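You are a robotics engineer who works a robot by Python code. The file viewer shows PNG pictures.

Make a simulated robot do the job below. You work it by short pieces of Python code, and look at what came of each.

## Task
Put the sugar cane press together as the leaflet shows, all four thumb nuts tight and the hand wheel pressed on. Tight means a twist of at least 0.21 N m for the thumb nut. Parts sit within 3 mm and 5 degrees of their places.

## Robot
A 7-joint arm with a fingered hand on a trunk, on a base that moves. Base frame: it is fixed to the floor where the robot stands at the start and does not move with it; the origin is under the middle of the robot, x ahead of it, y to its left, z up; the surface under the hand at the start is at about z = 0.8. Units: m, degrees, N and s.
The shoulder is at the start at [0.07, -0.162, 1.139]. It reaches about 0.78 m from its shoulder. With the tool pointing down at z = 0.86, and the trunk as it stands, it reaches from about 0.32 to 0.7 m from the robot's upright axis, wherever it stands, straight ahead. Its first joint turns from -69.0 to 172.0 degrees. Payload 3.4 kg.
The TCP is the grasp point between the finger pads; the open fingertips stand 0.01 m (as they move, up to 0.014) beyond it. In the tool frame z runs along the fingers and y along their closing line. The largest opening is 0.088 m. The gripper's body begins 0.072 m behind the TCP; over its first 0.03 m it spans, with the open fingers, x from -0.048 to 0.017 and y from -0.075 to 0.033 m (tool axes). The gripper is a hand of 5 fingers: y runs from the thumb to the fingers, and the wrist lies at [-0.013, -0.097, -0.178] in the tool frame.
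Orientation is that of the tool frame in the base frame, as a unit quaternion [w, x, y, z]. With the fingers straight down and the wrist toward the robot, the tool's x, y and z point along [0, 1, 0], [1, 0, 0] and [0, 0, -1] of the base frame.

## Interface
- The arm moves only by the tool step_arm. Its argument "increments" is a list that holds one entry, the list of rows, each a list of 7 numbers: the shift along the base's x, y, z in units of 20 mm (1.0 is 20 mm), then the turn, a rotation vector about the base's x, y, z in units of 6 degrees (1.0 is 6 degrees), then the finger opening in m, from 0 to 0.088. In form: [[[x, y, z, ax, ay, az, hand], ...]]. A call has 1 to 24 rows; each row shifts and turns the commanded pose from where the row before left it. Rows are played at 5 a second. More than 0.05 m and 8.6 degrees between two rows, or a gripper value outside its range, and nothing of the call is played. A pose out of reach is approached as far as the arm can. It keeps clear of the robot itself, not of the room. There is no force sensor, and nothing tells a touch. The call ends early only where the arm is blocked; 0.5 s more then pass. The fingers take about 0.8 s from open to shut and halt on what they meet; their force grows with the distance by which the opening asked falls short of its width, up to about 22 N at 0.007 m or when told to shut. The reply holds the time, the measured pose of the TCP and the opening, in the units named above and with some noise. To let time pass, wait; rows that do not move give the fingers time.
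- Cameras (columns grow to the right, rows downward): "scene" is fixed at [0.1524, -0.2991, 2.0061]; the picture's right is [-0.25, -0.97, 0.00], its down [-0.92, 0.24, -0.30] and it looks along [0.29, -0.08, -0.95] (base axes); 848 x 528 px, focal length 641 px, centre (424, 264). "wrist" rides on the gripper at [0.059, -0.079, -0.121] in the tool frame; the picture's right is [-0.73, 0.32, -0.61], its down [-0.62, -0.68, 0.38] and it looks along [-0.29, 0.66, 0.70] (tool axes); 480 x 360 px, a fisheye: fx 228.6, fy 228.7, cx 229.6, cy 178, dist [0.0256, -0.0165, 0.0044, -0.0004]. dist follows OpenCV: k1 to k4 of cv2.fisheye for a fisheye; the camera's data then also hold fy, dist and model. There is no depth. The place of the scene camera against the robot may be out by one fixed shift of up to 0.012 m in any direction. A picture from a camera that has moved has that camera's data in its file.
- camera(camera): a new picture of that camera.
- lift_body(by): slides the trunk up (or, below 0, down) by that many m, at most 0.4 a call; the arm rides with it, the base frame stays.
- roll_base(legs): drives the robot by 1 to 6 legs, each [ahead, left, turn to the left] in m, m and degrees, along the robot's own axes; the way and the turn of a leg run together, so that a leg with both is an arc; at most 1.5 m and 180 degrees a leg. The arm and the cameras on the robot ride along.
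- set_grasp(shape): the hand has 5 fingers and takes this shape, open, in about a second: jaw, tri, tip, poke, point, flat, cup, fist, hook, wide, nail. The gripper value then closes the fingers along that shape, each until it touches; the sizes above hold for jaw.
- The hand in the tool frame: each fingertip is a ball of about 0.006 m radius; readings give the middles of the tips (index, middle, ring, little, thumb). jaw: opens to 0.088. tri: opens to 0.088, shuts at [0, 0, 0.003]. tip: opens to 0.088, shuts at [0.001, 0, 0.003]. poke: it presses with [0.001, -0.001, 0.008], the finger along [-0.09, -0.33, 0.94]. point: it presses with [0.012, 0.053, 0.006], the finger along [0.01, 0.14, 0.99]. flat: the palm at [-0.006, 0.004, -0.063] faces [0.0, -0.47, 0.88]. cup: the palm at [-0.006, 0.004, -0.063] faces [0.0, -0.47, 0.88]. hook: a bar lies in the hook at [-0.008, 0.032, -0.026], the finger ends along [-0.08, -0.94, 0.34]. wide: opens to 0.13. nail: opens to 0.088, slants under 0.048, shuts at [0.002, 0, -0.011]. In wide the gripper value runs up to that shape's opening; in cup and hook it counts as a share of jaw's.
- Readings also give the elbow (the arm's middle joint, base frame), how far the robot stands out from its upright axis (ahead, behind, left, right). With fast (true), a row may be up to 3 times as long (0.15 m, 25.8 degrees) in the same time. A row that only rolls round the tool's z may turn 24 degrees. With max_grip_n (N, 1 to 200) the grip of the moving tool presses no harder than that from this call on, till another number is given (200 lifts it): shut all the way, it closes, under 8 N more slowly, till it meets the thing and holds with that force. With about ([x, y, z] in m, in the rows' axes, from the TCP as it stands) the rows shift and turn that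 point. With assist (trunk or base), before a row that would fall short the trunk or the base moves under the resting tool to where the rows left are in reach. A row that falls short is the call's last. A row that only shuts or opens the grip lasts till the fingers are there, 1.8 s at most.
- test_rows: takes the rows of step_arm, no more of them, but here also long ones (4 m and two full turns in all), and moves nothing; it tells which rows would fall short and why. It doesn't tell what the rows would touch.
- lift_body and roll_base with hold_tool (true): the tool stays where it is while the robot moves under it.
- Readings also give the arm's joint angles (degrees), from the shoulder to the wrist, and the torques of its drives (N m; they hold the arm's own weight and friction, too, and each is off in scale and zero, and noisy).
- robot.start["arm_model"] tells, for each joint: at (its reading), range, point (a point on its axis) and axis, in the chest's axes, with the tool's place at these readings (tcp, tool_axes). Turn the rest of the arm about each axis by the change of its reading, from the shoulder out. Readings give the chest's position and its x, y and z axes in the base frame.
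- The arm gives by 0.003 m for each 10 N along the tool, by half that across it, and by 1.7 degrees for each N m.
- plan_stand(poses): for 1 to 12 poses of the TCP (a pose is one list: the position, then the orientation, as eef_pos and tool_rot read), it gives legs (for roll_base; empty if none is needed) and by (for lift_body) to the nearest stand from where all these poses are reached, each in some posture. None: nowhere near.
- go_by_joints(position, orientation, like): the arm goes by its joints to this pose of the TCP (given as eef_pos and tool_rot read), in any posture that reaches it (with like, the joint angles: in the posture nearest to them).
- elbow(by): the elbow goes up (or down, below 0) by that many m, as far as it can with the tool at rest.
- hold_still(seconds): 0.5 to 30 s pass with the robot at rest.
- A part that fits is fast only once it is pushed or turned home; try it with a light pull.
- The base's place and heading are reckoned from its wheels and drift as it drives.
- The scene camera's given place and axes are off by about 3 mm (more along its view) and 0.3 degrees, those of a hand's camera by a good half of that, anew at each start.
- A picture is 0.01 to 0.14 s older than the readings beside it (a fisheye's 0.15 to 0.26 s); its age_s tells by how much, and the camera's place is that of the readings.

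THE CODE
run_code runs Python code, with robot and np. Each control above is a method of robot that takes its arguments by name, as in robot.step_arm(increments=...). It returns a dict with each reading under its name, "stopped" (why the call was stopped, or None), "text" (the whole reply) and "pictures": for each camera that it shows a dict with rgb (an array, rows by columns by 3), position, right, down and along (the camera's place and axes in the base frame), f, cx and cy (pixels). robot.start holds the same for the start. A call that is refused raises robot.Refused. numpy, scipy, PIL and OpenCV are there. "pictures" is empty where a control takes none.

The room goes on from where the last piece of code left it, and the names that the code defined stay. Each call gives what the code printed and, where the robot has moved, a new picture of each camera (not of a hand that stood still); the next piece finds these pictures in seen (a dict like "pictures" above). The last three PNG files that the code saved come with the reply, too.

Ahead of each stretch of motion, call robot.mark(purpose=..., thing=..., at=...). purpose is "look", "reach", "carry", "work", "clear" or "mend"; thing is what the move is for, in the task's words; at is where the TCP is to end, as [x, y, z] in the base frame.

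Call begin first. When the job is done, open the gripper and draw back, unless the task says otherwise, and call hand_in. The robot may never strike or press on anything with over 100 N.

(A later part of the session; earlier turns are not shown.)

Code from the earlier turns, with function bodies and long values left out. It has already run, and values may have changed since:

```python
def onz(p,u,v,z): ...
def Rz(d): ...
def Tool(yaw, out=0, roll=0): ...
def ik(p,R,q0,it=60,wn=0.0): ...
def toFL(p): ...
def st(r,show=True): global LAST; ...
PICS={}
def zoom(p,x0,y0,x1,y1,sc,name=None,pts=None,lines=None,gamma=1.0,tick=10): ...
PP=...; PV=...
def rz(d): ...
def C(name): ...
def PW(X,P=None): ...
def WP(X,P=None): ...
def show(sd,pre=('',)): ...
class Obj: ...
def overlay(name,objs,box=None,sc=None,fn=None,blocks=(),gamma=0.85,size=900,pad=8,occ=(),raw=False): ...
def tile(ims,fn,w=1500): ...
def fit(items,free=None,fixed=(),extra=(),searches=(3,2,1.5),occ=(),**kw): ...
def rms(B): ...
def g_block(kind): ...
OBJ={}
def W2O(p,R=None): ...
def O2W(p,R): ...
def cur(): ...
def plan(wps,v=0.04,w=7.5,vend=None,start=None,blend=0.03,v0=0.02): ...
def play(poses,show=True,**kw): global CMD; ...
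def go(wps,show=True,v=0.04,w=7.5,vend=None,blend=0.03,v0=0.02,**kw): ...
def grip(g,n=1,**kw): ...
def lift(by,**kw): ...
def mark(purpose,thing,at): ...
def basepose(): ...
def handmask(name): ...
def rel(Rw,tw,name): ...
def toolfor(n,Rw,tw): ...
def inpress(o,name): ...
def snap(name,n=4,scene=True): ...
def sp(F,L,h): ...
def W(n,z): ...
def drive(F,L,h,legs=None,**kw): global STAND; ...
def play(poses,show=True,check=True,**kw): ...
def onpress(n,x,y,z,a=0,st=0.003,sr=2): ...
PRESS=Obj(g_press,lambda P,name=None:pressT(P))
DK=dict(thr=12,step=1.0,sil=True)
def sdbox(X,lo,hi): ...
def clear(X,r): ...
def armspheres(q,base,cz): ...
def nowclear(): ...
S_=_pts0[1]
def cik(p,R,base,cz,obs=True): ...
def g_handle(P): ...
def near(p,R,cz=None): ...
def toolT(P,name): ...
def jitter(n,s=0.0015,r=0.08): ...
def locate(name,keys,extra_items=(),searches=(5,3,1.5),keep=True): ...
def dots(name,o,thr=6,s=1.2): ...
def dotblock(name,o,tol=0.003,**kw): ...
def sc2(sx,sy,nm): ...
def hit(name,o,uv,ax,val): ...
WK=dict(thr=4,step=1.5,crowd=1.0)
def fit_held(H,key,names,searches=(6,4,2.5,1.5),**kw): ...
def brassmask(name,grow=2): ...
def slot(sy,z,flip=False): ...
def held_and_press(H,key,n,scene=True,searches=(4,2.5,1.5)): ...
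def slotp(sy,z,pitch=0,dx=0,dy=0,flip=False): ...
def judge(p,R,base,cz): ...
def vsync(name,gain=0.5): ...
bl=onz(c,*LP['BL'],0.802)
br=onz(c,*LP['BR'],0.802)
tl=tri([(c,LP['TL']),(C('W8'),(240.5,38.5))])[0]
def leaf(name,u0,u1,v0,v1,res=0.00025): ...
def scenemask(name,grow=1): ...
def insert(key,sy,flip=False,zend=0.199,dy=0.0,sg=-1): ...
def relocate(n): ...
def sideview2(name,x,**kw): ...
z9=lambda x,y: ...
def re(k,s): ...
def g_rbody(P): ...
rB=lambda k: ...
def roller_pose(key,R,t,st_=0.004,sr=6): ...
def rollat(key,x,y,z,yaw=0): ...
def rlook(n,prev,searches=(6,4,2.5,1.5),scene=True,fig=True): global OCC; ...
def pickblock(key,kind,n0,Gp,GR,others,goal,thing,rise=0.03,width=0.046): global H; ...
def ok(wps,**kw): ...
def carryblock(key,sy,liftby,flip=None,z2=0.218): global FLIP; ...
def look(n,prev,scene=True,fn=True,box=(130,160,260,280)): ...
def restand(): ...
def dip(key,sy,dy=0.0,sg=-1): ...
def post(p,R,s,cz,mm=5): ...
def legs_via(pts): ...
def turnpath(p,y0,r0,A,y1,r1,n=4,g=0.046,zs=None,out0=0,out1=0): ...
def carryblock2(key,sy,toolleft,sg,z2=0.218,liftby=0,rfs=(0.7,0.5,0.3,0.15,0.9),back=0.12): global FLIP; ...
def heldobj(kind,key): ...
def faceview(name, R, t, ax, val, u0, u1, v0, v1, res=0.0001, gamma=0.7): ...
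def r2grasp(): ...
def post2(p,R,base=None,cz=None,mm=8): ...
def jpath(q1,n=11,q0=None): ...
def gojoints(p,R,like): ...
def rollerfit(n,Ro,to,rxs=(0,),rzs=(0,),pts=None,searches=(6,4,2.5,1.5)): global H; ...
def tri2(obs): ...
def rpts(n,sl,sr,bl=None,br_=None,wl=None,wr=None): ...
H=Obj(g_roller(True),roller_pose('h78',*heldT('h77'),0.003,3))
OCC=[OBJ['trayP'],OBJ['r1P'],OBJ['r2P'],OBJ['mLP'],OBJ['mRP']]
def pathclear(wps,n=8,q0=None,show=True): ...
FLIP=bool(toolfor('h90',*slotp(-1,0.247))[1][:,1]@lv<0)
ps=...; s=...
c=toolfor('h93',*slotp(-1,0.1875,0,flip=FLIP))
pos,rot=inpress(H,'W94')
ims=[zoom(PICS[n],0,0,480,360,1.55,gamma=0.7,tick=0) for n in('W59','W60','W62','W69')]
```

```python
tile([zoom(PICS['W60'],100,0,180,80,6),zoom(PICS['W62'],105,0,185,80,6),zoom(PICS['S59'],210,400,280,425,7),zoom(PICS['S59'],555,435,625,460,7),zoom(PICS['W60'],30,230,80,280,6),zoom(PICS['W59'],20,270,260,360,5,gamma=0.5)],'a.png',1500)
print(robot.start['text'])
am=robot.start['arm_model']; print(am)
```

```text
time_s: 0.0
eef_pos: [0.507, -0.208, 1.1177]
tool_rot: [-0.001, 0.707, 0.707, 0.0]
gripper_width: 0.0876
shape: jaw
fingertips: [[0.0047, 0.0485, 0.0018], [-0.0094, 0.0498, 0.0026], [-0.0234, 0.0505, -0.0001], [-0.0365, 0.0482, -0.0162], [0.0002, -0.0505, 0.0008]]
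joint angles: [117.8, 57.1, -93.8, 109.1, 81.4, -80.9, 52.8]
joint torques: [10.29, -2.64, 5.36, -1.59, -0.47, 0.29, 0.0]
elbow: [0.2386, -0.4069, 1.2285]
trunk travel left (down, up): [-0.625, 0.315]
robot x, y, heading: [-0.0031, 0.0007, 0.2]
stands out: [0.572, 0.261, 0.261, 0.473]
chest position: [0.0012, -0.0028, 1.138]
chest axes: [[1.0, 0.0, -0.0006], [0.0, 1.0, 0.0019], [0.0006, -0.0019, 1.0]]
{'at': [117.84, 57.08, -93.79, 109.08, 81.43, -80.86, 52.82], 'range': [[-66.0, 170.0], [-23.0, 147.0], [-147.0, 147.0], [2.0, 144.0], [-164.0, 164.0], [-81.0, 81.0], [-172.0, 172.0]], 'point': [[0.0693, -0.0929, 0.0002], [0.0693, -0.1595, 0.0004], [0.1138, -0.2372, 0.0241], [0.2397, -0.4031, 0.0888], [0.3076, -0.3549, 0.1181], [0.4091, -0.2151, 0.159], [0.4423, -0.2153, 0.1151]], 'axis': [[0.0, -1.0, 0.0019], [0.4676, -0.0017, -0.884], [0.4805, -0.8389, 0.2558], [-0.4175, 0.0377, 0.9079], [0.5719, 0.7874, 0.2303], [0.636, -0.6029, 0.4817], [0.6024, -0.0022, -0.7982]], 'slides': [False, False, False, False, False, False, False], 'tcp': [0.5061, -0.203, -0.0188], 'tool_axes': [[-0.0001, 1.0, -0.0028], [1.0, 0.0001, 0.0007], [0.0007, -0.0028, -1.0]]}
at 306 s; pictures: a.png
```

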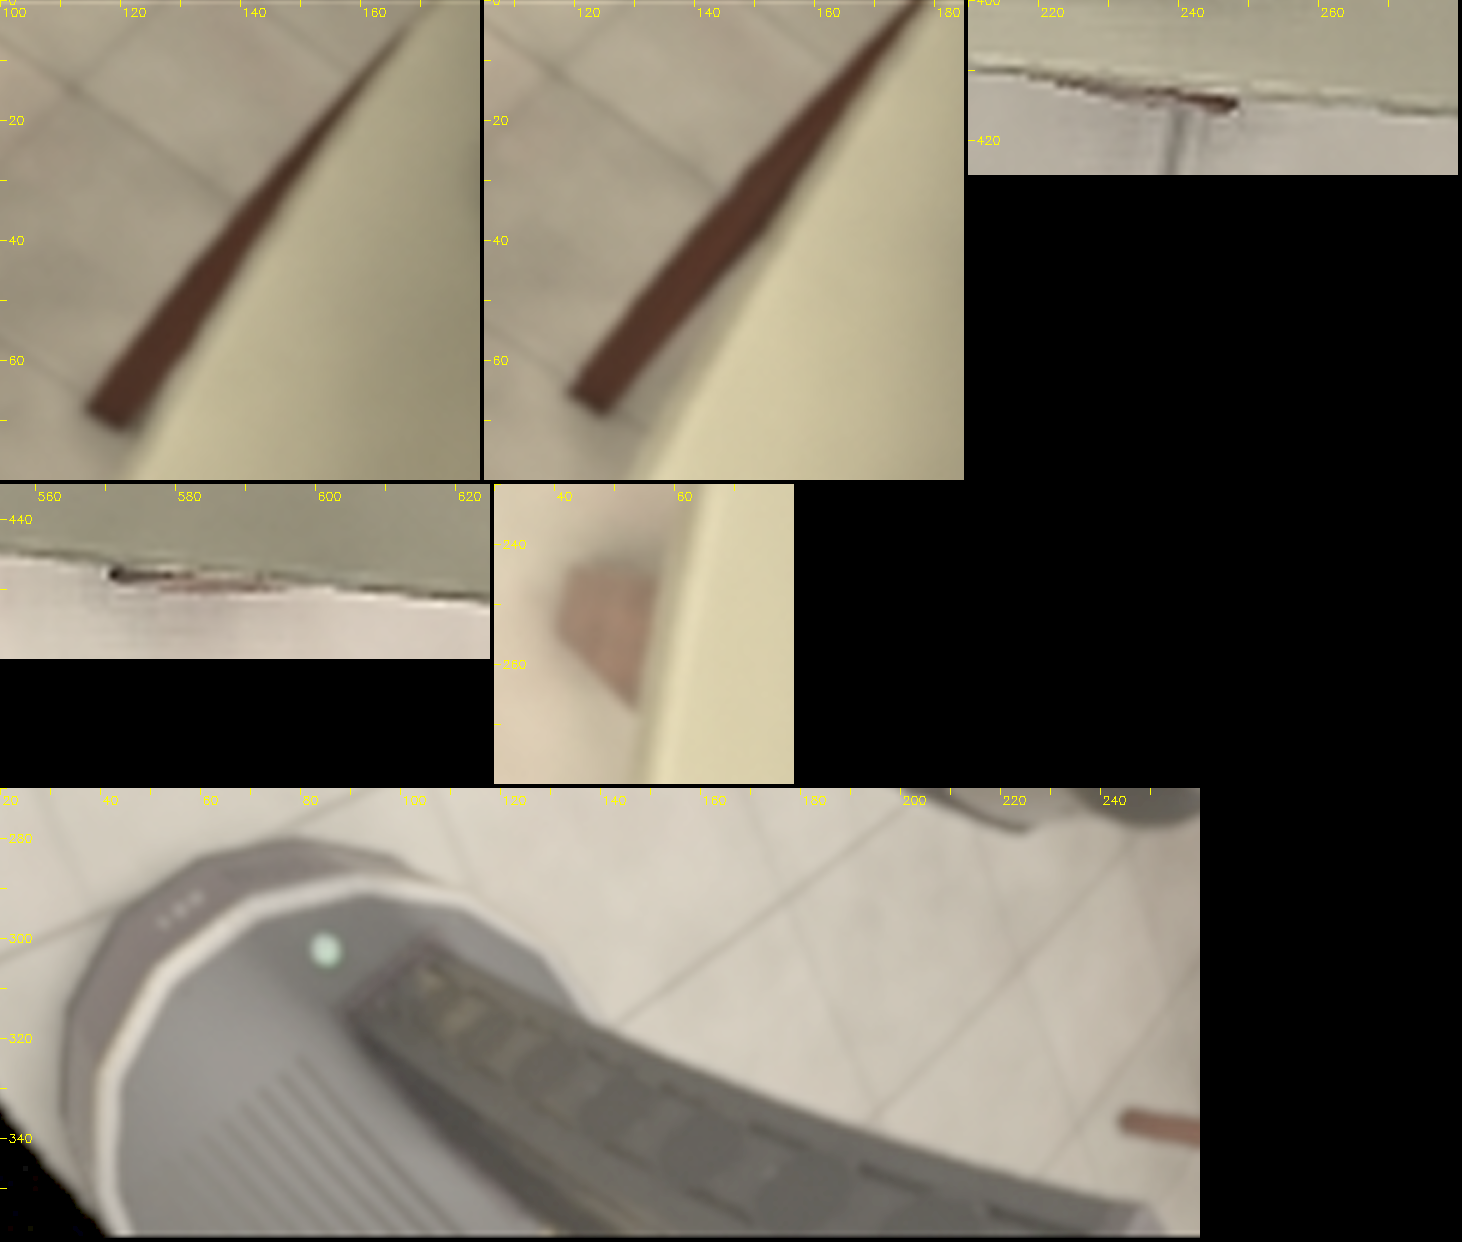

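```python
for n,u in(('W60',(114,68)),('W60',(120,72)),('W62',(119.5,65.5)),('W62',(125,69)),('S59',(248,415)),('S59',(571,448)),('W60',(40,254)),('W60',(43,243))):
    print(n,u,toFL(onz(C(n),*u,0.0)).round(3))
# base top height from its rim in two scene pictures, column foot
b=basepose
c=C('W59'); bp=PICS['W59']['read']['robot x, y, heading']
for z in(0.15,0.2,0.25,0.3):
    out=[]
    for u in((40,340),(52,308),(93,289),(128,305),(89,316),(103,300)):
        X=onz(c,*u,z); out.append((rz(-bp[2])@(W2O(X)*0+X-np.array([bp[0],bp[1],0])))[:2].round(2).tolist())
    print(z,out)
ims=[]
for n in ('S39','S40','S49','S50','S54','S21','S12'):
    if n in PICS: ims.append(zoom(PICS[n],0,380,600,528,1.2,tick=0,gamma=0.7))
tile(ims,'a.png',1500)
```

```text
W60 (114, 68) [0.343 0.328 0.   ]
W60 (120, 72) [0.387 0.327 0.   ]
W62 (119.5, 65.5) [0.349 0.329 0.   ]
W62 (125, 69) [0.389 0.329 0.   ]
S59 (248, 415) [0.344 0.319 0.   ]
S59 (571, 448) [ 0.342 -0.666  0.   ]
W60 (40, 254) [ 0.34  -0.705  0.   ]
W60 (43, 243) [ 0.343 -0.659  0.   ]
0.15 [[0.19, -0.14], [0.05, -0.22], [-0.17, -0.17], [-0.27, 0.01], [-0.07, -0.08], [-0.18, -0.1]]
0.2 [[0.18, -0.16], [0.05, -0.23], [-0.16, -0.19], [-0.26, -0.02], [-0.07, -0.11], [-0.17, -0.12]]
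0.25 [[0.17, -0.18], [0.05, -0.25], [-0.15, -0.21], [-0.24, -0.05], [-0.06, -0.13], [-0.16, -0.15]]
0.3 [[0.17, -0.2], [0.05, -0.27], [-0.14, -0.23], [-0.22, -0.08], [-0.06, -0.16], [-0.15, -0.17]]
at 306 s; pictures: a.png
```

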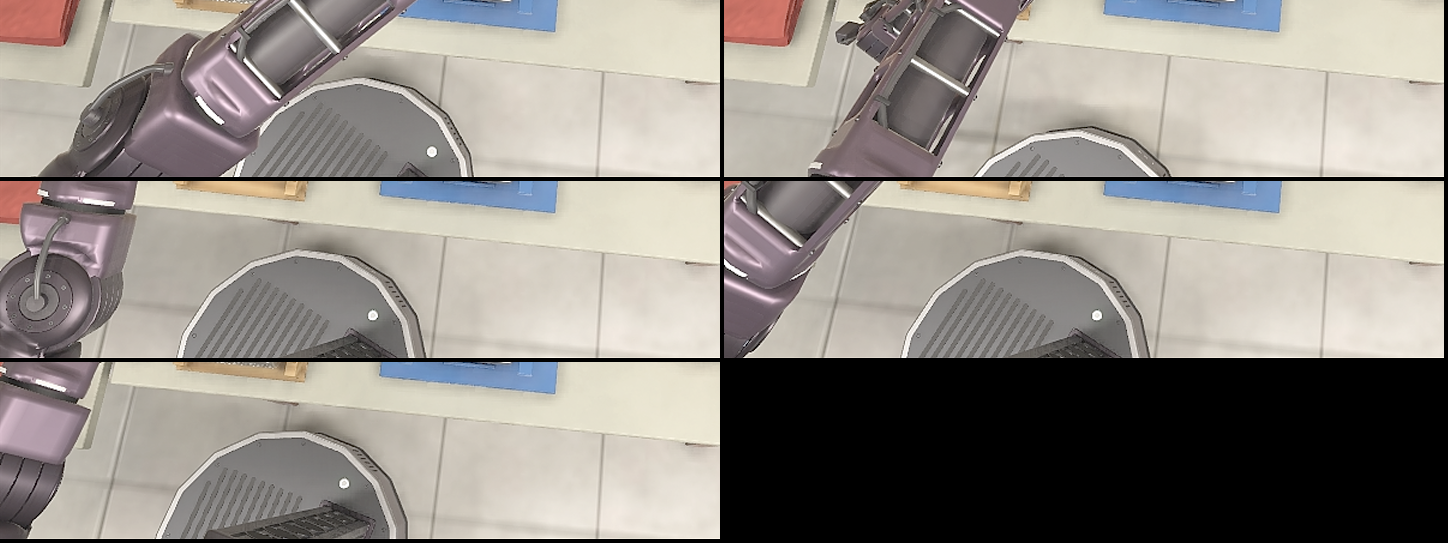

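```python
def bestyaw(p,yaws,base,cz,out=0,roll=0):
    rs=[(judge(p,Tool(y,out,roll),base,cz),y) for y in yaws]; rs=[r for r in rs if r[0]]
    if not rs: return '--'
    r=max(rs,key=lambda r:min(r[0][0],30)+min(r[0][1],30)); return 'y%d m%d c%d/%d'%(r[1],*r[0])
for cz in (1.2,1.27,1.34):
  for s in [(0.10,0.09,27),(0.10,0.09,45),(0.15,0.03,27),(0.15,0.03,45),(0.18,0.0,30)]:
    b=sp(*s); print(cz,s,'| sA',bestyaw(W('sA',0.016),(-30,-10,10,30,50),b,cz),'| sB',bestyaw(W('sB',0.016),(-30,-10,10,30),b,cz),'| L',bestyaw(PW([0,0.085,0.21]),(45,70,95),b,cz),bestyaw(PW([0,0.085,0.21]),(-85,-110),b,cz),'| R',bestyaw(PW([0,-0.085,0.21]),(45,70,95),b,cz),bestyaw(PW([0,-0.085,0.21]),(-85,-110),b,cz))
```

```text
1.2 (0.1, 0.09, 27) | sA y-10 m38 c61/93 | sB y-30 m35 c72/93 | L y95 m11 c59/59 -- | R y45 m13 c66/66 y-110 m1 c65/65
1.2 (0.1, 0.09, 45) | sA y-10 m39 c55/93 | sB y-30 m40 c60/93 | L y95 m7 c59/59 -- | R y70 m0 c65/65 y-110 m14 c65/65
1.2 (0.15, 0.03, 27) | sA y-10 m31 c32/93 | sB y-30 m29 c29/93 | L y95 m3 c59/59 -- | R y95 m10 c59/59 --
1.2 (0.15, 0.03, 45) | sA y-10 m30 c55/93 | sB y-30 m30 c43/93 | L y95 m5 c59/59 -- | R y95 m6 c59/59 --
1.2 (0.18, 0.0, 30) | sA y-10 m26 c37/93 | sB y-30 m26 c49/88 | L -- -- | R y95 m11 c59/59 --
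1.27 (0.1, 0.09, 27) | sA y-10 m34 c93/93 | sB -- | L y95 m18 c59/59 -- | R y45 m13 c66/66 y-110 m9 c65/65
1.27 (0.1, 0.09, 45) | sA y-30 m35 c93/93 | sB y-10 m27 c93/93 | L y95 m13 c59/59 -- | R y95 m1 c59/59 y-110 m16 c65/65
1.27 (0.15, 0.03, 27) | sA y-30 m30 c93/93 | sB y-10 m35 c46/93 | L y95 m6 c59/59 -- | R y95 m16 c59/59 --
1.27 (0.15, 0.03, 45) | sA y-10 m37 c57/93 | sB y-30 m39 c56/93 | L y95 m11 c59/59 -- | R y95 m2 c59/59 --
1.27 (0.18, 0.0, 30) | sA y-10 m35 c50/93 | sB y-30 m33 c44/93 | L -- -- | R y95 m22 c59/59 --
1.34 (0.1, 0.09, 27) | sA -- | sB -- | L y95 m26 c59/59 y-110 m3 c65/65 | R y70 m13 c65/65 y-110 m16 c65/65
1.34 (0.1, 0.09, 45) | sA -- | sB -- | L y95 m17 c59/59 y-110 m3 c65/65 | R y95 m5 c59/59 y-110 m22 c65/65
1.34 (0.15, 0.03, 27) | sA -- | sB -- | L y95 m12 c59/59 -- | R y95 m18 c59/59 y-110 m1 c65/65
1.34 (0.15, 0.03, 45) | sA y-10 m36 c93/93 | sB -- | L y95 m17 c59/59 -- | R y95 m4 c59/59 y-110 m6 c65/65
1.34 (0.18, 0.0, 30) | sA -- | sB -- | L y95 m5 c59/59 -- | R y95 m26 c59/59 --
at 306 s; pictures: none, as the robot has not moved
```

```python
def score(p,yaws,b,czs,out=0,roll=0):
    bst=(-99,)
    for cz in czs:
        for y in yaws:
            r=judge(p,Tool(y,out,roll),b,cz)
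            if r:
                s=min(r[0],r[1]/1.5)
                if s>bst[0]: bst=(s,y,cz,r)
    return bst
import time; t0=time.time(); rows=[]
for F in(0.03,0.07,0.11):
  for L in(0.05,0.12,0.18):
    if np.hypot(0.343-F,0.32-L)<0.30: continue
    for h in(30,45,60):
        b=sp(F,L,h)
        a=score(W('sB',0.016),(-30,-15),b,(1.1,1.17,1.24)); l=score(PW([0,0.085,0.21]),(-110,-90,-130),b,(1.3,1.37,1.44)); l2=score(PW([0,0.085,0.21]),(70,95),b,(1.3,1.37,1.44)); r=score(PW([0,-0.085,0.21]),(-110,-85),b,(1.25,1.34,1.42))
        print((F,L,h),'sB',a[1:],'L',l[1:],l2[1:],'R',r[1:])
print(time.time()-t0)
```

```text
(0.03, 0.05, 30) sB () L (-110, 1.37, (8, 65, 65)) (95, 1.3, (27, 59, 59)) R (-85, 1.34, (18, 59, 59))
(0.03, 0.05, 45) sB () L (-110, 1.37, (14, 65, 65)) (95, 1.37, (17, 59, 59)) R (-85, 1.42, (31, 59, 59))
(0.03, 0.05, 60) sB () L (-110, 1.37, (21, 65, 65)) (70, 1.3, (7, 65, 65)) R (-110, 1.34, (36, 65, 65))
(0.03, 0.12, 30) sB () L (-90, 1.37, (11, 60, 60)) (95, 1.37, (21, 59, 59)) R (-85, 1.34, (28, 59, 59))
(0.03, 0.12, 45) sB (-15, 1.1, (23, 93, 93)) L (-110, 1.37, (16, 65, 65)) (95, 1.37, (14, 59, 59)) R (-110, 1.34, (38, 65, 65))
(0.03, 0.12, 60) sB (-30, 1.1, (20, 93, 93)) L (-90, 1.44, (32, 60, 60)) (95, 1.37, (3, 59, 59)) R (-110, 1.42, (30, 65, 65))
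(0.03, 0.18, 30) sB () L (-90, 1.37, (15, 60, 60)) (70, 1.37, (17, 65, 65)) R (-85, 1.34, (33, 59, 59))
(0.03, 0.18, 45) sB (-30, 1.1, (28, 93, 93)) L (-90, 1.37, (22, 60, 60)) (95, 1.37, (10, 59, 59)) R (-110, 1.34, (35, 65, 65))
(0.03, 0.18, 60) sB (-30, 1.1, (20, 93, 93)) L (-110, 1.37, (33, 65, 65)) (95, 1.3, (1, 59, 59)) R (-85, 1.25, (12, 59, 59))
(0.07, 0.05, 30) sB (-30, 1.1, (29, 48, 76)) L (-130, 1.37, (13, 68, 68)) (95, 1.3, (24, 59, 59)) R (-110, 1.42, (15, 65, 65))
(0.07, 0.05, 45) sB (-15, 1.17, (35, 60, 93)) L (-130, 1.37, (18, 68, 68)) (95, 1.37, (15, 59, 59)) R (-110, 1.42, (28, 65, 65))
(0.07, 0.05, 60) sB (-15, 1.17, (38, 73, 93)) L (-110, 1.44, (25, 65, 65)) (95, 1.44, (10, 59, 59)) R (-85, 1.42, (35, 59, 59))
(0.07, 0.12, 30) sB (-15, 1.17, (33, 75, 93)) L (-110, 1.37, (13, 65, 65)) (95, 1.3, (20, 59, 59)) R (-110, 1.34, (25, 65, 65))
(0.07, 0.12, 45) sB (-15, 1.17, (43, 71, 93)) L (-130, 1.37, (17, 68, 68)) (95, 1.37, (11, 59, 59)) R (-110, 1.42, (43, 65, 65))
(0.07, 0.12, 60) sB (-30, 1.1, (47, 93, 93)) L (-110, 1.44, (30, 65, 65)) (95, 1.37, (1, 59, 59)) R (-85, 1.34, (27, 59, 59))
(0.07, 0.18, 30) sB (-30, 1.17, (39, 93, 93)) L (-110, 1.37, (16, 65, 65)) (95, 1.37, (17, 59, 59)) R (-85, 1.34, (33, 59, 59))
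(0.07, 0.18, 45) sB (-30, 1.17, (46, 93, 93)) L (-90, 1.44, (27, 60, 60)) (95, 1.37, (8, 59, 59)) R (-110, 1.34, (36, 65, 65))
(0.07, 0.18, 60) sB (-30, 1.1, (44, 93, 93)) L (-130, 1.37, (32, 68, 68)) () R (-110, 1.42, (29, 65, 65))
(0.11, 0.05, 30) sB (-15, 1.24, (26, 73, 93)) L (-130, 1.37, (10, 68, 68)) (95, 1.37, (25, 59, 59)) R (-110, 1.42, (17, 65, 65))
(0.11, 0.05, 45) sB (-30, 1.24, (39, 74, 93)) L (-130, 1.44, (21, 68, 68)) (95, 1.3, (19, 59, 59)) R (-110, 1.42, (26, 65, 65))
(0.11, 0.05, 60) sB (-15, 1.24, (45, 66, 93)) L (-130, 1.44, (24, 68, 68)) (95, 1.44, (12, 59, 59)) R (-110, 1.42, (34, 65, 65))
(0.11, 0.12, 30) sB (-15, 1.24, (41, 65, 93)) L (-130, 1.37, (12, 68, 68)) (95, 1.37, (20, 59, 59)) R (-110, 1.34, (20, 65, 65))
(0.11, 0.12, 45) sB (-30, 1.24, (46, 81, 93)) L (-130, 1.44, (25, 68, 68)) (95, 1.37, (17, 59, 59)) R (-110, 1.42, (37, 65, 65))
(0.11, 0.12, 60) sB (-30, 1.17, (51, 93, 93)) L (-130, 1.44, (29, 68, 68)) () R (-85, 1.42, (28, 59, 59))
3.734570026397705
at 306 s; pictures: none, as the robot has not moved
```

```python
p,R=cur()
go([(p+[0,0,0.04],R,0.044),(p+[0,0,0.08],R,0.042)],v=0.03,v0=0.01,vend=0.015,w=4)
mark('reach','rubber spring (left)',W('sA',0.017))
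lg,Fm=legs_via([(0.095,0.095,52)])
r=drive(0,0,0,legs=lg); print(r['text'][:300])
snap('96'); print(cur(),toFL(cur()[0]))
```

```text
t 307.8 stop None pos [0.3702, -0.3875, 1.0861] q [0.005, 0.157, 0.987, 0.014] w 0.0425 
  j [23.2, 103.1, -51.1, 125.6, 106.8, -25.0, -33.7] tau [3.93, 8.96, 4.81, -0.17, 0.06, 0.35, 0.01] elb [0.1982, -0.654, 1.3909] base [-0.073, -0.2735, 27.3] cz 1.3399
  rows 4 err mm [-2.3 -0.3  0.8] deg [-0.14 -0.01  0.21]
legs [[0.369, 0.128, 24.151]] max F 0.095
t 310.4 stop None pos [0.5782, 0.1347, 1.0863] q [0.004, -0.052, 0.998, 0.016] w 0.0425 
  j [23.2, 103.0, -51.1, 125.4, 106.8, -25.1, -33.7] tau [3.3, 8.71, 5.43, 0.21, -0.04, 0.36, 0.05] elb [0.5343, -0.1826, 1.3928] base [0.1233, 0.0568, 51.4] cz 1.3404
resync mm [ 3.7 -0.7 -0.2] deg [-0.07 -0.09  0.3 ]
base F,L [0.089 0.092 0.   ] 51.9
time_s: 310.4
eef_pos: [0.5782, 0.1347, 1.0863]
tool_rot: [0.004, -0.052, 0.998, 0.016]
gripper_width: 0.0425
shape: tri
fingertips: [[0.0075, 0.0272, 0.0031], [-0.0072, 0.0268, 0.0029], [-0.0207, -0.0051, -0.0469], [-0.0315, -0.006, -0.0518], [-0.0003, -0.0273, 0.0025]]
joint angles: [23.2, 103.0, 
(array([0.5717, 0.1372, 1.0851]), array([[-0.9932, -0.1161,  0.0026],
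       [-0.1159,  0.9928,  0.0305],
       [-0.0061,  0.03  , -0.9995]])) [0.4891 0.3262 1.0851]
at 310 s; pictures: scene, wrist
```

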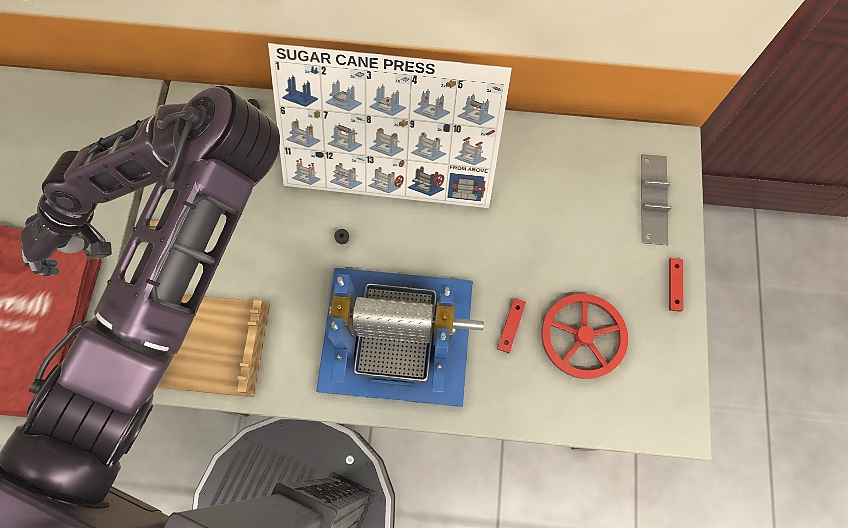

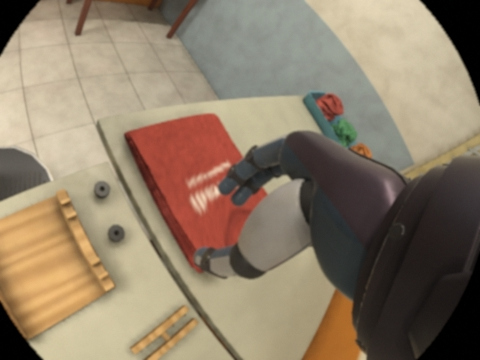

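```python
Gp=W('sA',0); Gp[2]=PV['tab']+0.0165; GR=Tool(-20); dz=-0.09
A=Gp+[0,0,0.06-dz]
post2(A,GR,mm=25)
p,R=cur(); wps=turnpath(p,96.7,0,A,-20,0,g=0.04,zs=[0.15,0.35,0.65,1])
print(ok(wps,w=8.3)); pathclear(wps)
print('pin'); post2(PW([0,0.085,0.22]),Tool(-115),cz=1.42,mm=15)
```

```text
[ 53  15  87  70 -43 -53 -16] 27 245 [0.51 0.13 1.17]
   [ 57  15  93  70 -46 -50 -20] 31 245 [0.52 0.14 1.18]
   [ 62  15  98  70 -50 -46 -25] 34 245 [0.53 0.15 1.2 ]
   [ 66  16 104  70 -53 -42 -29] 38 245 [0.53 0.15 1.22]
   [ 70  17 110  70 -56 -38 -34] 37 245 [0.54 0.15 1.24]
   [ 75  19 115  70 -58 -34 -38] 31 245 [0.55 0.15 1.25]
   [ 78  21 121  70 -60 -30 -43] 26 245 [0.56 0.14 1.27]
   [  76   78 -117   70   52  -43   97] 29 245 [ 0.57 -0.1   1.31]
   [ 56  79 -91  70  49 -47  92] 34 243 [ 0.56 -0.11  1.29]
   [ 35  78 -64  70  46 -50  88] 30 224 [ 0.56 -0.12  1.27]
   [ 21  75 -43  70  42 -54  83] 27 205 [ 0.55 -0.13  1.26]
(True, 'every row is in reach')
  clear [301, 304, 304, 302, 294, 287, 281, 277, 272, 268, 262, 255, 247, 238, 230, 226] margin 21 err 0 end q [ 37.  78. -66.  70.  46. -50.  88.]
pin
   [ 45   9 130 125 -52 -61  22] 17 75 [0.46 0.13 1.2 ]
   [ 132   76  127  125   45  -38 -133] 18 75 [ 0.56 -0.14  1.44]
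   [ -20  101  -75  125   48  -43 -141] 18 75 [ 0.54 -0.16  1.45]
   [  15  101 -105  125   50  -49 -148] 18 75 [ 0.52 -0.19  1.45]
   [  42  104 -127  125   51  -55 -154] 18 75 [ 0.49 -0.21  1.45]
at 310 s; pictures: scene, wrist
```

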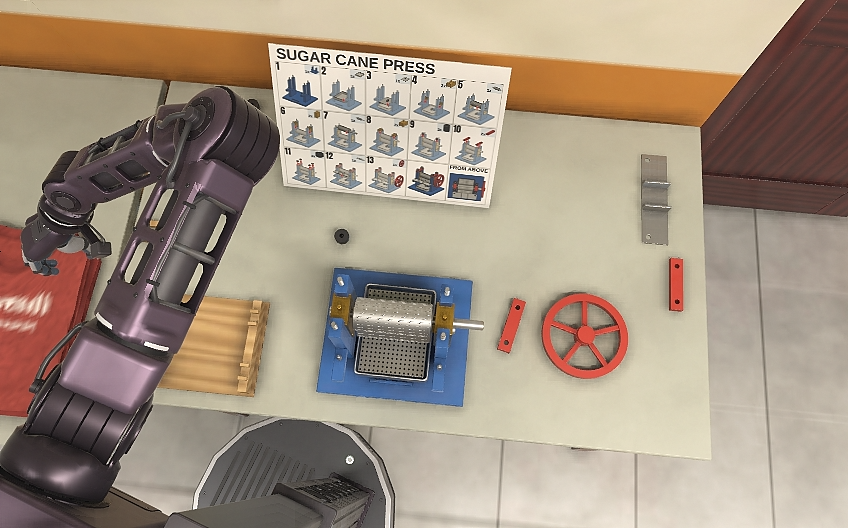

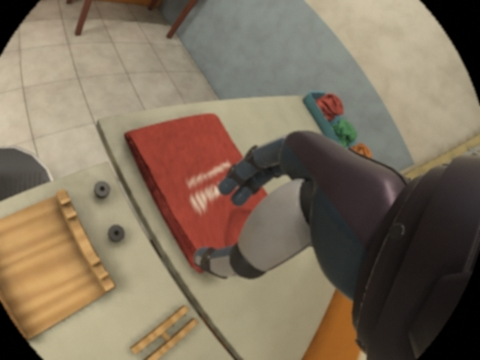

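```python
for nm,pp_ in(('L',PW([0,0.085,0.22])),('R',PW([0,-0.085,0.22]))):
    for y in(95,-80,-110):
        for cz in(1.34,1.42):
            print(nm,y,cz); r=cik(pp_,Tool(y),basepose(),cz)
            if r is None: continue
            q,m,cl,E=r; k=np.where((m>8)&(q[:,1]>0)&(q[:,2]<10))[0]
            for i in k[::2]: print('   ',q[i].round().astype(int),int(m[i]),int(cl[i]))
```

```text
L 95 1.34
    [  -6  107 -121  104 -126  -67  155] 13 68
L 95 1.42
    [  11   94 -135   93 -120  -64  155] 12 68
L -80 1.34
L -80 1.42
    [ -35   96  -68  132   14  -64 -142] 12 67
L -110 1.34
L -110 1.42
    [ -22  100  -74  127   43  -46 -140] 17 74
    [  44  104 -129  127   46  -57 -154] 17 74
R 95 1.34
R 95 1.42
R -80 1.34
    [ -32   96 -112  119  -31  -56 -102] 24 67
R -80 1.42
R -110 1.34
    [ -26  103 -110  116  -25  -27  -84] 27 74
    [  11  110 -137  116   -1  -23 -118] 10 74
R -110 1.42
at 310 s; pictures: none, as the robot has not moved
```

```python
def postb(p,R,b,cz,mm=12,st_=2):
    r=cik(p,R,b,cz)
    if r is None: print('    none'); return
    q,m,cl,E=r; k=np.where((m>mm)&(q[:,1]>0)&(q[:,2]<-20))[0]
    for i in k[::st_]: print('   ',q[i].round().astype(int),int(m[i]),int(cl[i]),E[i].round(2))
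for s in((0.02,0.2,46),(0.0,0.2,40)):
    b=sp(*s); print(s)
    for nm,pp_,R_,cz in(('sA',W('sA',0.016),Tool(-25),1.17),('sA',W('sA',0.016),Tool(-25),1.12),('L',PW([0,0.085,0.22]),Tool(-110),1.33),('R',PW([0,-0.085,0.22]),Tool(-110),1.33),('R',PW([0,-0.085,0.22]),Tool(-95),1.27)):
        print(' ',nm,cz); postb(pp_,R_,b,cz)
print('sB here')
for cz in(1.25,1.21): print(cz); postb(W('sB',0.016),Tool(-25),basepose(),cz)
```

```text
(0.02, 0.2, 46)
  sA 1.17
    [  81   75 -127   53   73  -32   75] 20 93 [ 0.53 -0.01  1.14]
    [ 54  77 -86  53  63 -39  70] 41 93 [ 0.52 -0.03  1.12]
    [ 30  74 -48  53  54 -46  64] 35 93 [ 0.51 -0.03  1.09]
    [ 18  69 -22  53  44 -52  57] 29 93 [ 0.5  -0.03  1.06]
  sA 1.12
    [  96   81 -130   61   69  -41   72] 17 93 [ 0.52 -0.04  1.11]
    [ 44  82 -64  61  59 -49  66] 31 93 [ 0.51 -0.05  1.08]
    [ 17  77 -23  61  49 -56  60] 24 93 [ 0.5  -0.05  1.05]
  L 1.33
    [ -25  119  -87  118   42  -18 -152] 20 74 [ 0.49 -0.04  1.44]
    [  61  134 -120  118   58  -67  154] 12 74 [ 0.3  -0.18  1.41]
  R 1.33
    [ -16   99 -123   87  -81  -15  -31] 23 74 [ 0.47 -0.1   1.36]
  R 1.27
    [ -34  103 -119   94  -66  -35  -54] 28 70 [ 0.48 -0.08  1.31]
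(0.0, 0.2, 40)
  sA 1.17
    [  78   61 -129   37   92  -30   60] 17 93 [0.52 0.01 1.12]
    [  69   63 -106   37   78  -36   59] 35 93 [0.51 0.   1.11]
    [ 59  64 -81  37  65 -41  56] 35 93 [ 0.5  -0.    1.09]
    [ 49  62 -58  37  53 -46  52] 35 93 [ 0.5  -0.    1.07]
    [ 42  59 -36  37  41 -50  47] 31 93 [0.49 0.   1.06]
  sA 1.12
    [  90   68 -128   48   81  -38   63] 19 93 [ 0.51 -0.01  1.1 ]
    [ 74  70 -99  48  68 -45  60] 36 93 [ 0.5  -0.02  1.08]
    [ 57  69 -68  48  57 -51  56] 29 93 [ 0.5  -0.03  1.06]
    [ 45  66 -41  48  46 -57  50] 24 93 [ 0.49 -0.02  1.03]
    [ 38  61 -20  48  34 -61  44] 19 93 [ 0.49 -0.02  1.01]
  L 1.33
    [  45  123 -107  116   64  -62  158] 13 74 [ 0.32 -0.17  1.43]
  R 1.33
    [ -28  105 -101   87  -97   -7  -18] 37 74 [ 0.44 -0.11  1.38]
    [  16  112 -125   87   91  -11  137] 22 74 [ 0.38 -0.14  1.42]
    [  35  118 -130   87   82  -23  135] 17 74 [ 0.34 -0.16  1.42]
    [  50  125 -130   87   76  -35  130] 16 74 [ 0.29 -0.18  1.42]
    [  63  131 -128   87   69  -46  125] 15 74 [ 0.25 -0.19  1.4 ]
  R 1.27
    [ -37  111 -106   95  -70  -26  -56] 28 70 [ 0.45 -0.09  1.34]
    [ -11  115 -118   95  -66  -14  -70] 29 70 [ 0.42 -0.11  1.38]
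    [   9  121 -123   95  -11   -4 -136] 23 70 [ 0.38 -0.13  1.4 ]
    [  32  130 -125   95   69  -18  129] 16 70 [ 0.3  -0.15  1.41]
sB here
1.25
    [  57   66 -131   33  106  -17   65] 15 93 [ 0.57 -0.07  1.16]
    [  48   68 -107   33   89  -22   67] 31 93 [ 0.56 -0.08  1.15]
    [ 37  68 -82  33  75 -27  65] 31 93 [ 0.56 -0.09  1.14]
    [ 27  67 -57  33  63 -31  62] 31 93 [ 0.55 -0.09  1.13]
    [ 20  64 -35  33  52 -35  57] 31 93 [ 0.54 -0.1   1.12]
1.21
    [  72   75 -133   47   82  -23   79] 14 93 [ 0.57 -0.1   1.16]
    [ 50  77 -97  47  71 -29  75] 45 93 [ 0.56 -0.11  1.15]
    [ 26  76 -58  47  61 -36  70] 45 93 [ 0.55 -0.12  1.13]
    [ 11  71 -29  47  51 -41  64] 39 93 [ 0.54 -0.13  1.11]
at 310 s; pictures: none, as the robot has not moved
```

```python
print(toFL(bl).round(3),toFL(tl).round(3),toFL(br).round(3))
Gp=W('sB',0); Gp[2]=PV['tab']+0.0165; GR=Tool(-30); dz=-0.11
A=Gp+[0,0,0.055-dz]; mark('reach','rubber spring (left)',Gp)
p,R=cur(); wps=turnpath(p,96.7,0,A,-30,0,g=0.04,zs=[0.15,0.35,0.65,1])
print([toFL(w_[0]).round(3) for w_ in wps])
g,t=ok(wps,w=8.3); print(g,t); c=pathclear(wps)
# leaflet clearance of arm along the path
def leafclear(X,r):
    e1=(br-bl)/np.linalg.norm(br-bl); e2=(tl-bl)-((tl-bl)@e1)*e1; h=np.linalg.norm(e2); e2/=h; n=np.cross(e1,e2); Y=(X-bl)@np.c_[e1,e2,n]
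    return float((sdbox(Y,np.array([0,0,-0.003]),np.array([np.linalg.norm(br-bl),h,0.003]))-r).min())
def pathleaf(wps,cz=None):
    ps=plan(wps); b=basepose(); cz=cz or LAST['chest position'][2]; q=np.radians(LAST['joint angles']); Rb=Rz(b[2]); out=[]
    for p,R,g in ps:
        p,R=O2W(p,R); q,e,a=ik(Rb.T@(p-np.array([b[0],b[1],cz])),Rb.T@R,q,15); X,r,pts=armspheres(q,b,cz); X=np.vstack([X,p+R@[-0.015,0,-0.06],p]); r=np.r_[r,0.045,0.03]; out.append(round(leafclear(X,r)*1e3))
    print('  leaflet',out); return min(out),X,r
lc,X,r=pathleaf(wps); print([round(leafclear(X+[0,0,d],r)*1e3) for d in(-0.05,-0.11,-0.165)])
```

```text
[0.765 0.111 0.802] [0.917 0.106 1.062] [ 0.757 -0.311  0.802]
[array([0.581, 0.291, 1.07 ]), array([0.673, 0.256, 1.049]), array([0.764, 0.221, 1.019]), array([0.856, 0.185, 0.983])]
True every row is in reach
  clear [302, 302, 300, 299, 294, 288, 284, 281, 279, 278, 279, 282, 286, 289, 281, 286, 309, 323] margin 0 err 94 end q [-66. 123. -24.  57. 158.  -6.  48.]
  leaflet [384, 363, 342, 321, 298, 276, 254, 232, 210, 187, 165, 143, 122, 100, 79, 58, 40, 30]
[19, 16, 25]
at 310 s; pictures: scene, wrist
```

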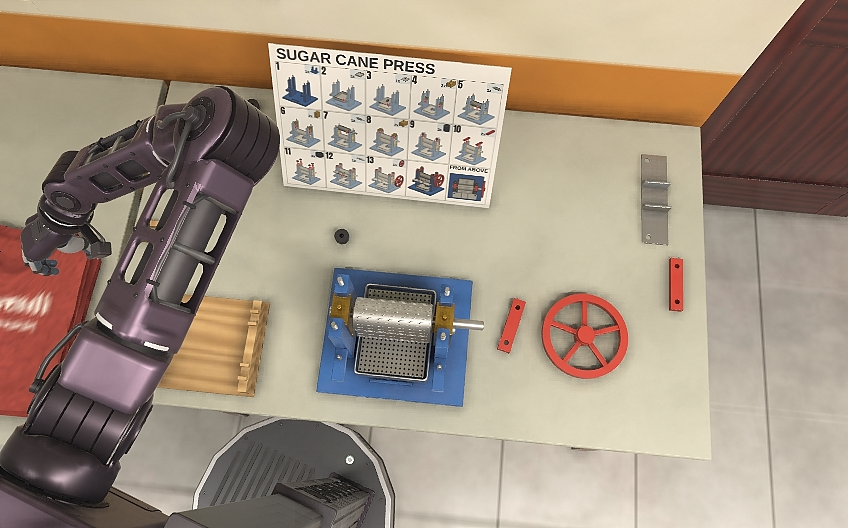

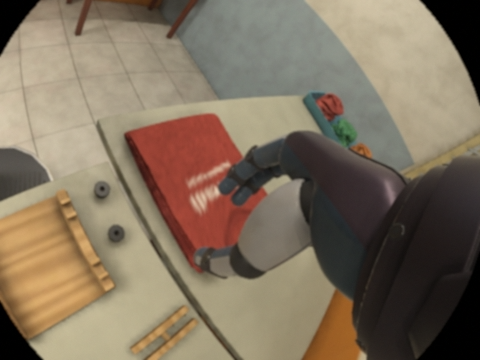

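```python
GR=Tool(-30,0,-6)
wps=turnpath(p,96.7,0,A,-30,-6,g=0.04,zs=[0.15,0.35,0.65,1])
g,t=ok(wps+[(A+[0,0,-0.055],GR)],w=8.3); print(g,t)
if g:
    go(wps,w=8.3); print(nowclear())
    X,r,pts=armspheres(np.radians(LAST['joint angles']),basepose(),LAST['chest position'][2]+dz); print('after lowering: press',clear(X,r),'leaflet',leafclear(X,r),'lowest',(X[:,2]-r).min())
    assert clear(X,r)>0.04 and leafclear(X,r)>0.02
    lift(dz)
    snap('97'); handmask('W97')
    B=locate('W97',['sA','sB','nB','nA','press'],searches=(12,7,4,2.5,1.5))
    tile([overlay('W97',[OBJ['sB'],OBJ['sA'],OBJ['nB']],box=(0,0,480,360),size=1000,blocks=B),overlay('W97',[OBJ['sB']],size=280,pad=10,raw=True,gamma=0.5)],'a.png',1600)
```

```text
True every row is in reach
t 314.7 stop None pos [0.8727, -0.1254, 0.9822] q [0.024, 0.868, 0.493, -0.048] w 0.0402 
  j [45.8, 80.2, -78.2, 54.7, 59.5, -49.0, 76.7] tau [5.57, 9.42, 3.95, -1.89, -0.37, 0.1, -0.04] elb [0.5673, -0.1243, 1.2891] base [0.1234, 0.057, 51.4] cz 1.3391
  rows 16 err mm [-0.5  2.  -1. ] deg [ 0.04  0.35 -0.28]
236
after lowering: press 0.14894549583581101 leaflet 0.06931984031493033 lowest 0.9563691935094034
t 316.5 stop None pos [0.8727, -0.1258, 0.8732] q [0.024, 0.868, 0.493, -0.048] w 0.0402 
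  j [49.6, 80.3, -83.3, 54.8, 60.5, -48.4, 77.2] tau [5.11, 8.74, 3.67, -1.87, -0.34, 0.08, -0.07] elb [0.5683, -0.1283, 1.1784] base [0.1234, 0.057, 51.4] cz 1.2298
  cmd-meas mm [-0.5  1.6  0. ]
W97tx=0.2(1.5)  W97ty=0.2(1.5)  W97tz=1.1(0.3)  st11a=0.36(0.11)  st11x=-4.4(1.5)  st11y=1.9(2.0)
  rot [ 0.01 -0.01 -0.  ] W97:63/0.13 W97:64/0.32 W97:19/1.13
at 316 s; pictures: scene, wrist, a.png
```

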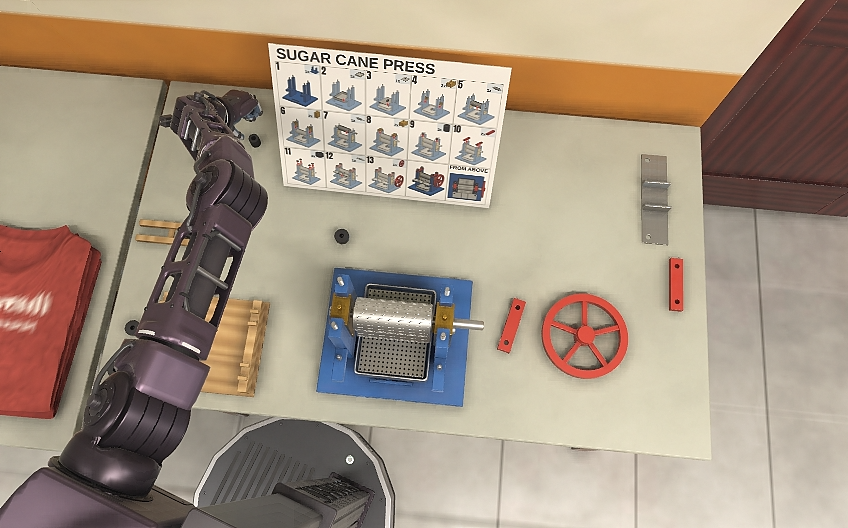

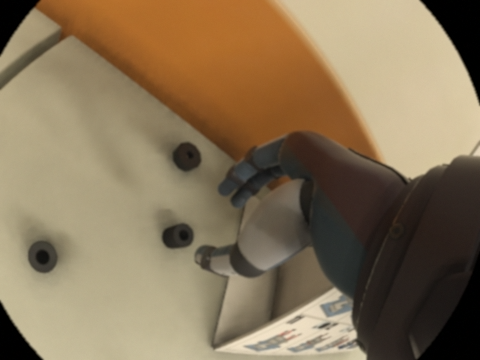

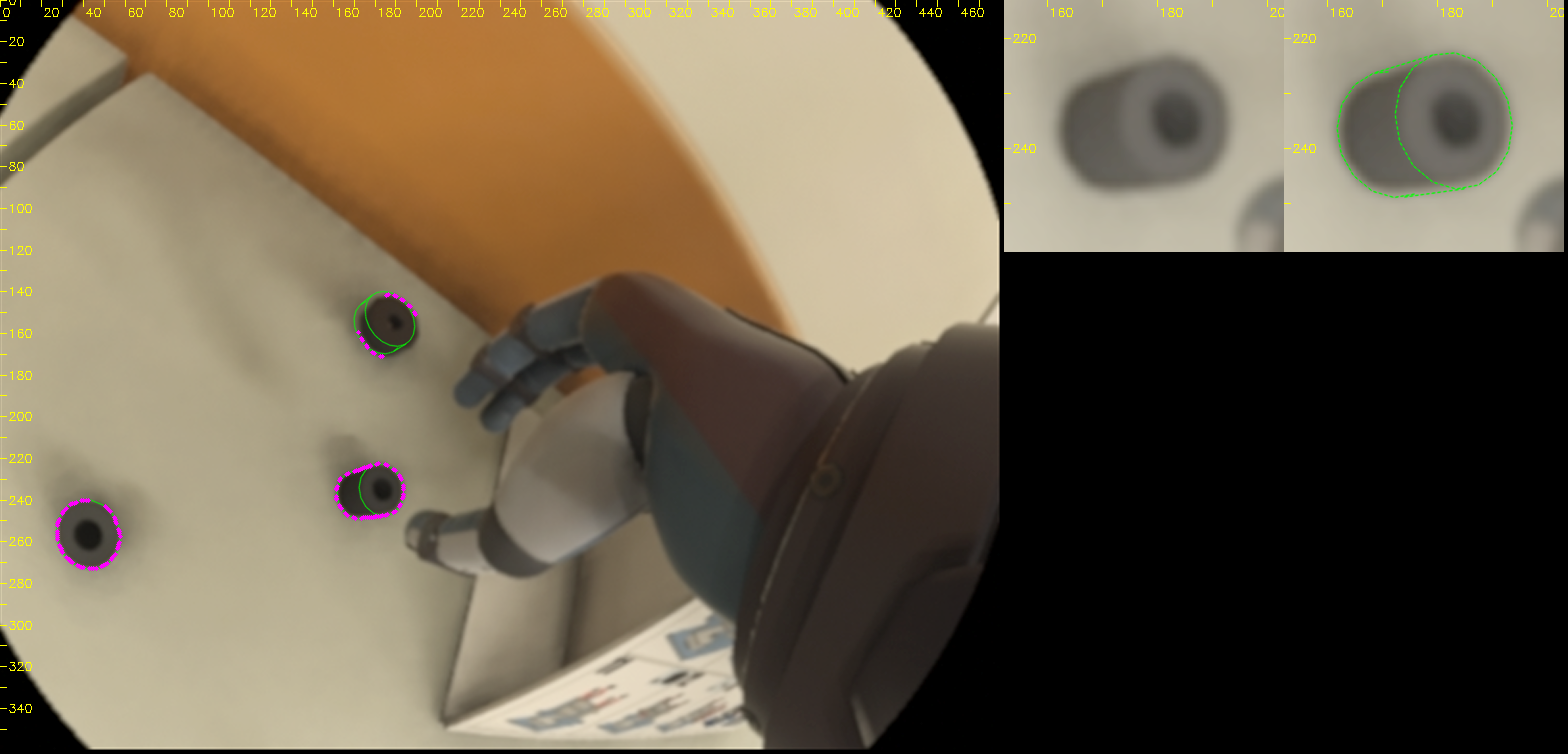

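```python
for k,s_ in(('sp_h',0.003),('sp_r',0.001),('nu_h',0.004),('nu_r',0.001)): PP[k]=(PV[k],s_)
its=[(OBJ[k],n,DK) for k,ns in(('sB',('W97','W80','W81','W71','S59')),('sA',('W97','W80','W81','W71','S59')),('nB',('W97','W80','W71','S59')),('nC',('W70','W71','W73','S59')),('nA',('W88','S59')),('nD',('S59',))) for n in ns]
sd,B=fit(its,free=['sp_','nu_','sA_','sB_','nA_','nB_','nC_','nD_','st11','W97t','W97r'],searches=(3,2,1.5)); show(sd); rms(B)
tile([overlay(n,[OBJ[k]],size=330,pad=8,raw=True,gamma=0.45) for k,n in(('sB','W97'),('sA','W97'),('sA','W81'),('nB','W97'),('nC','W71'),('nA','W88'))],'a.png',1500)
```

```text
W97rx=0.02(0.08)  W97ry=0.01(0.08)  W97rz=0.02(0.08)  W97tx=0.2(1.5)  W97ty=-0.0(1.5)  W97tz=1.3(0.4)  nA_x=616.9(0.2)  nA_y=-251.4(0.2)  nB_x=951.4(0.3)  nB_y=-131.9(0.2)  nC_x=535.5(0.1)  nC_y=170.5(0.1)  nD_x=464.6(0.2)  nD_y=210.9(0.2)  nu_h=11.8(0.2)  nu_r=14.7(0.1)  sA_x=839.2(0.2)  sA_y=-11.6(0.2)  sB_x=867.4(0.2)  sB_y=-121.4(0.2)  sp_h=20.3(0.2)  sp_r=10.7(0.1)  st11a=0.67(0.13)  st11x=-5.2(1.5)  st11y=-1.7(2.1)
W97:65/0.23 W80:46/0.22 W81:49/0.23 W71:41/0.36 S59:46/0.27 W97:63/0.13 W80:65/0.35 W81:58/0.34 W71:48/0.20 S59:46/0.20 W97:49/0.33 W80:37/0.96 W71:32/1.41 S59:52/0.73 W70:55/0.27 W71:83/0.40 W73:81/0.39 S59:62/0.30 W88:55/0.39 S59:56/0.33 S59:63/0.34
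at 316 s; pictures: a.png
```

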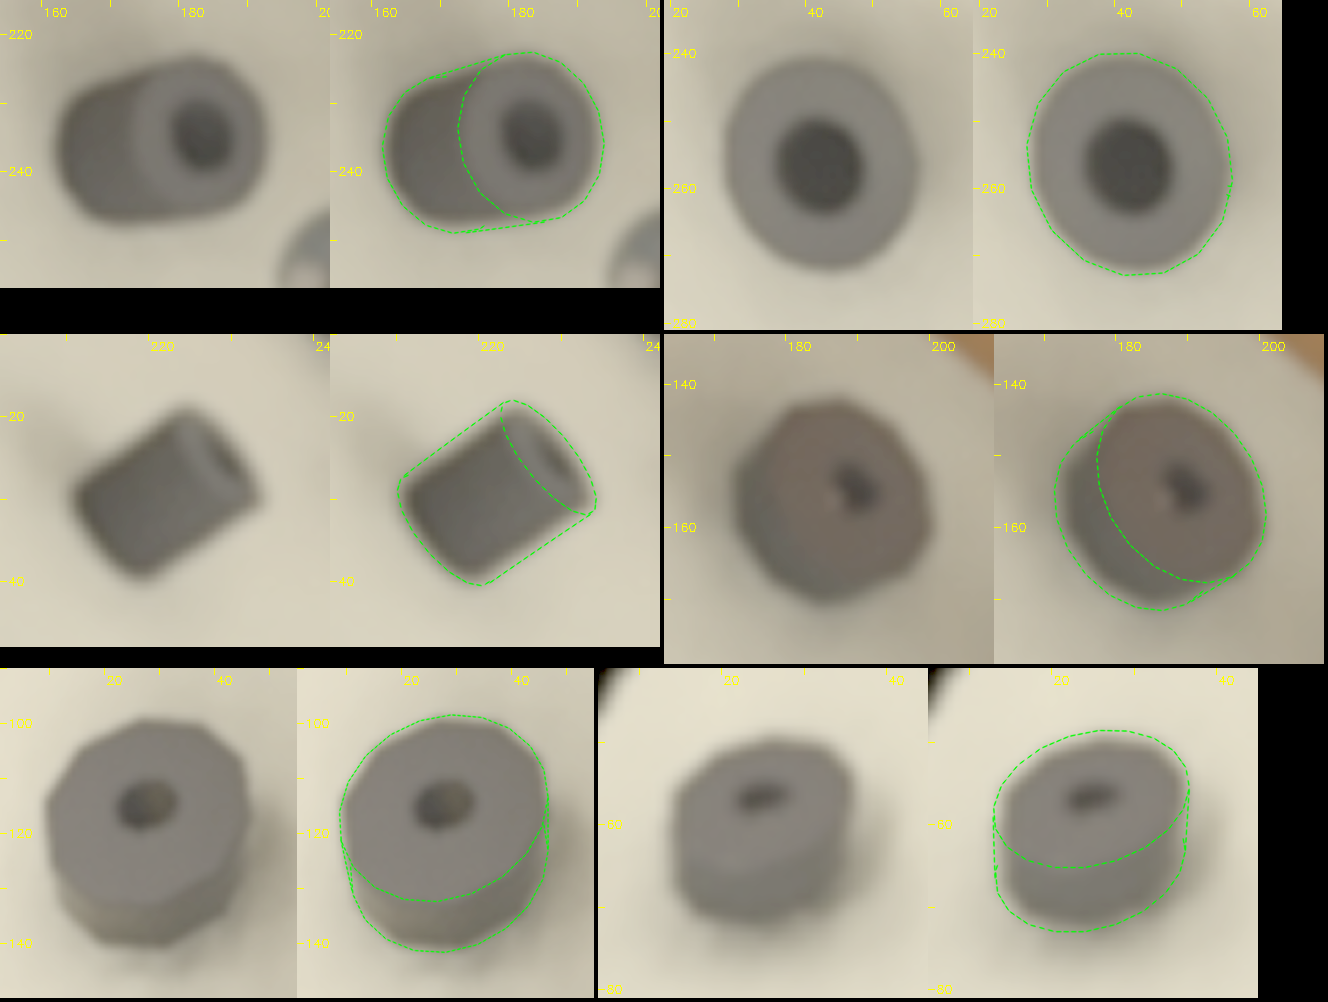

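```python
Gp=W('sB',0); Gp[2]=PV['tab']+0.0165
vsync('W97',0.5)
go([(Gp+[0,0,0.028],GR,0.038),(Gp,GR,0.038)],v=0.02,vend=0.008,blend=0.01)
snap('98',scene=False); handmask('W98')
B=locate('W98',['sA','sB','nB'],searches=(5,3,1.5))
R,t=toolT(PV,'W98'); print('tool-goal',((t-Gp)*1e3).round(1)); print(rel(*OBJ['sB'].pose(PV),'W98')[1])
tile([overlay('W98',[OBJ['sB'],OBJ['sA'],OBJ['nB']],box=(0,60,330,330),size=800,blocks=B,gamma=0.6)],'a.png',1600)
```

```text
vsync mm [-0.6  1.   0.3] deg [ 0.    0.41 -0.25]
t 317.7 stop None pos [0.8704, -0.1274, 0.819] q [0.026, 0.869, 0.493, -0.046] w 0.0389 
  j [43.3, 72.6, -84.3, 44.2, 62.3, -40.6, 78.5] tau [5.71, 10.43, 3.15, -2.23, -0.51, -0.03, 0.06] elb [0.572, -0.1021, 1.1467] base [0.1234, 0.057, 51.4] cz 1.2298
  rows 4 err mm [-0.1  1.1  0.8] deg [-0.04  0.04 -0.19]
W98tx=-1.3(0.2)  W98ty=-1.2(0.2)  W98tz=3.2(0.2)
  rot [0.13 0.05 0.01] W98:131/0.22 W98:58/0.51 W98:45/0.76
tool-goal [-1.5  0.4  2.8]
[0.0024 0.0015 0.0191]
at 318 s; pictures: scene, wrist, a.png
```

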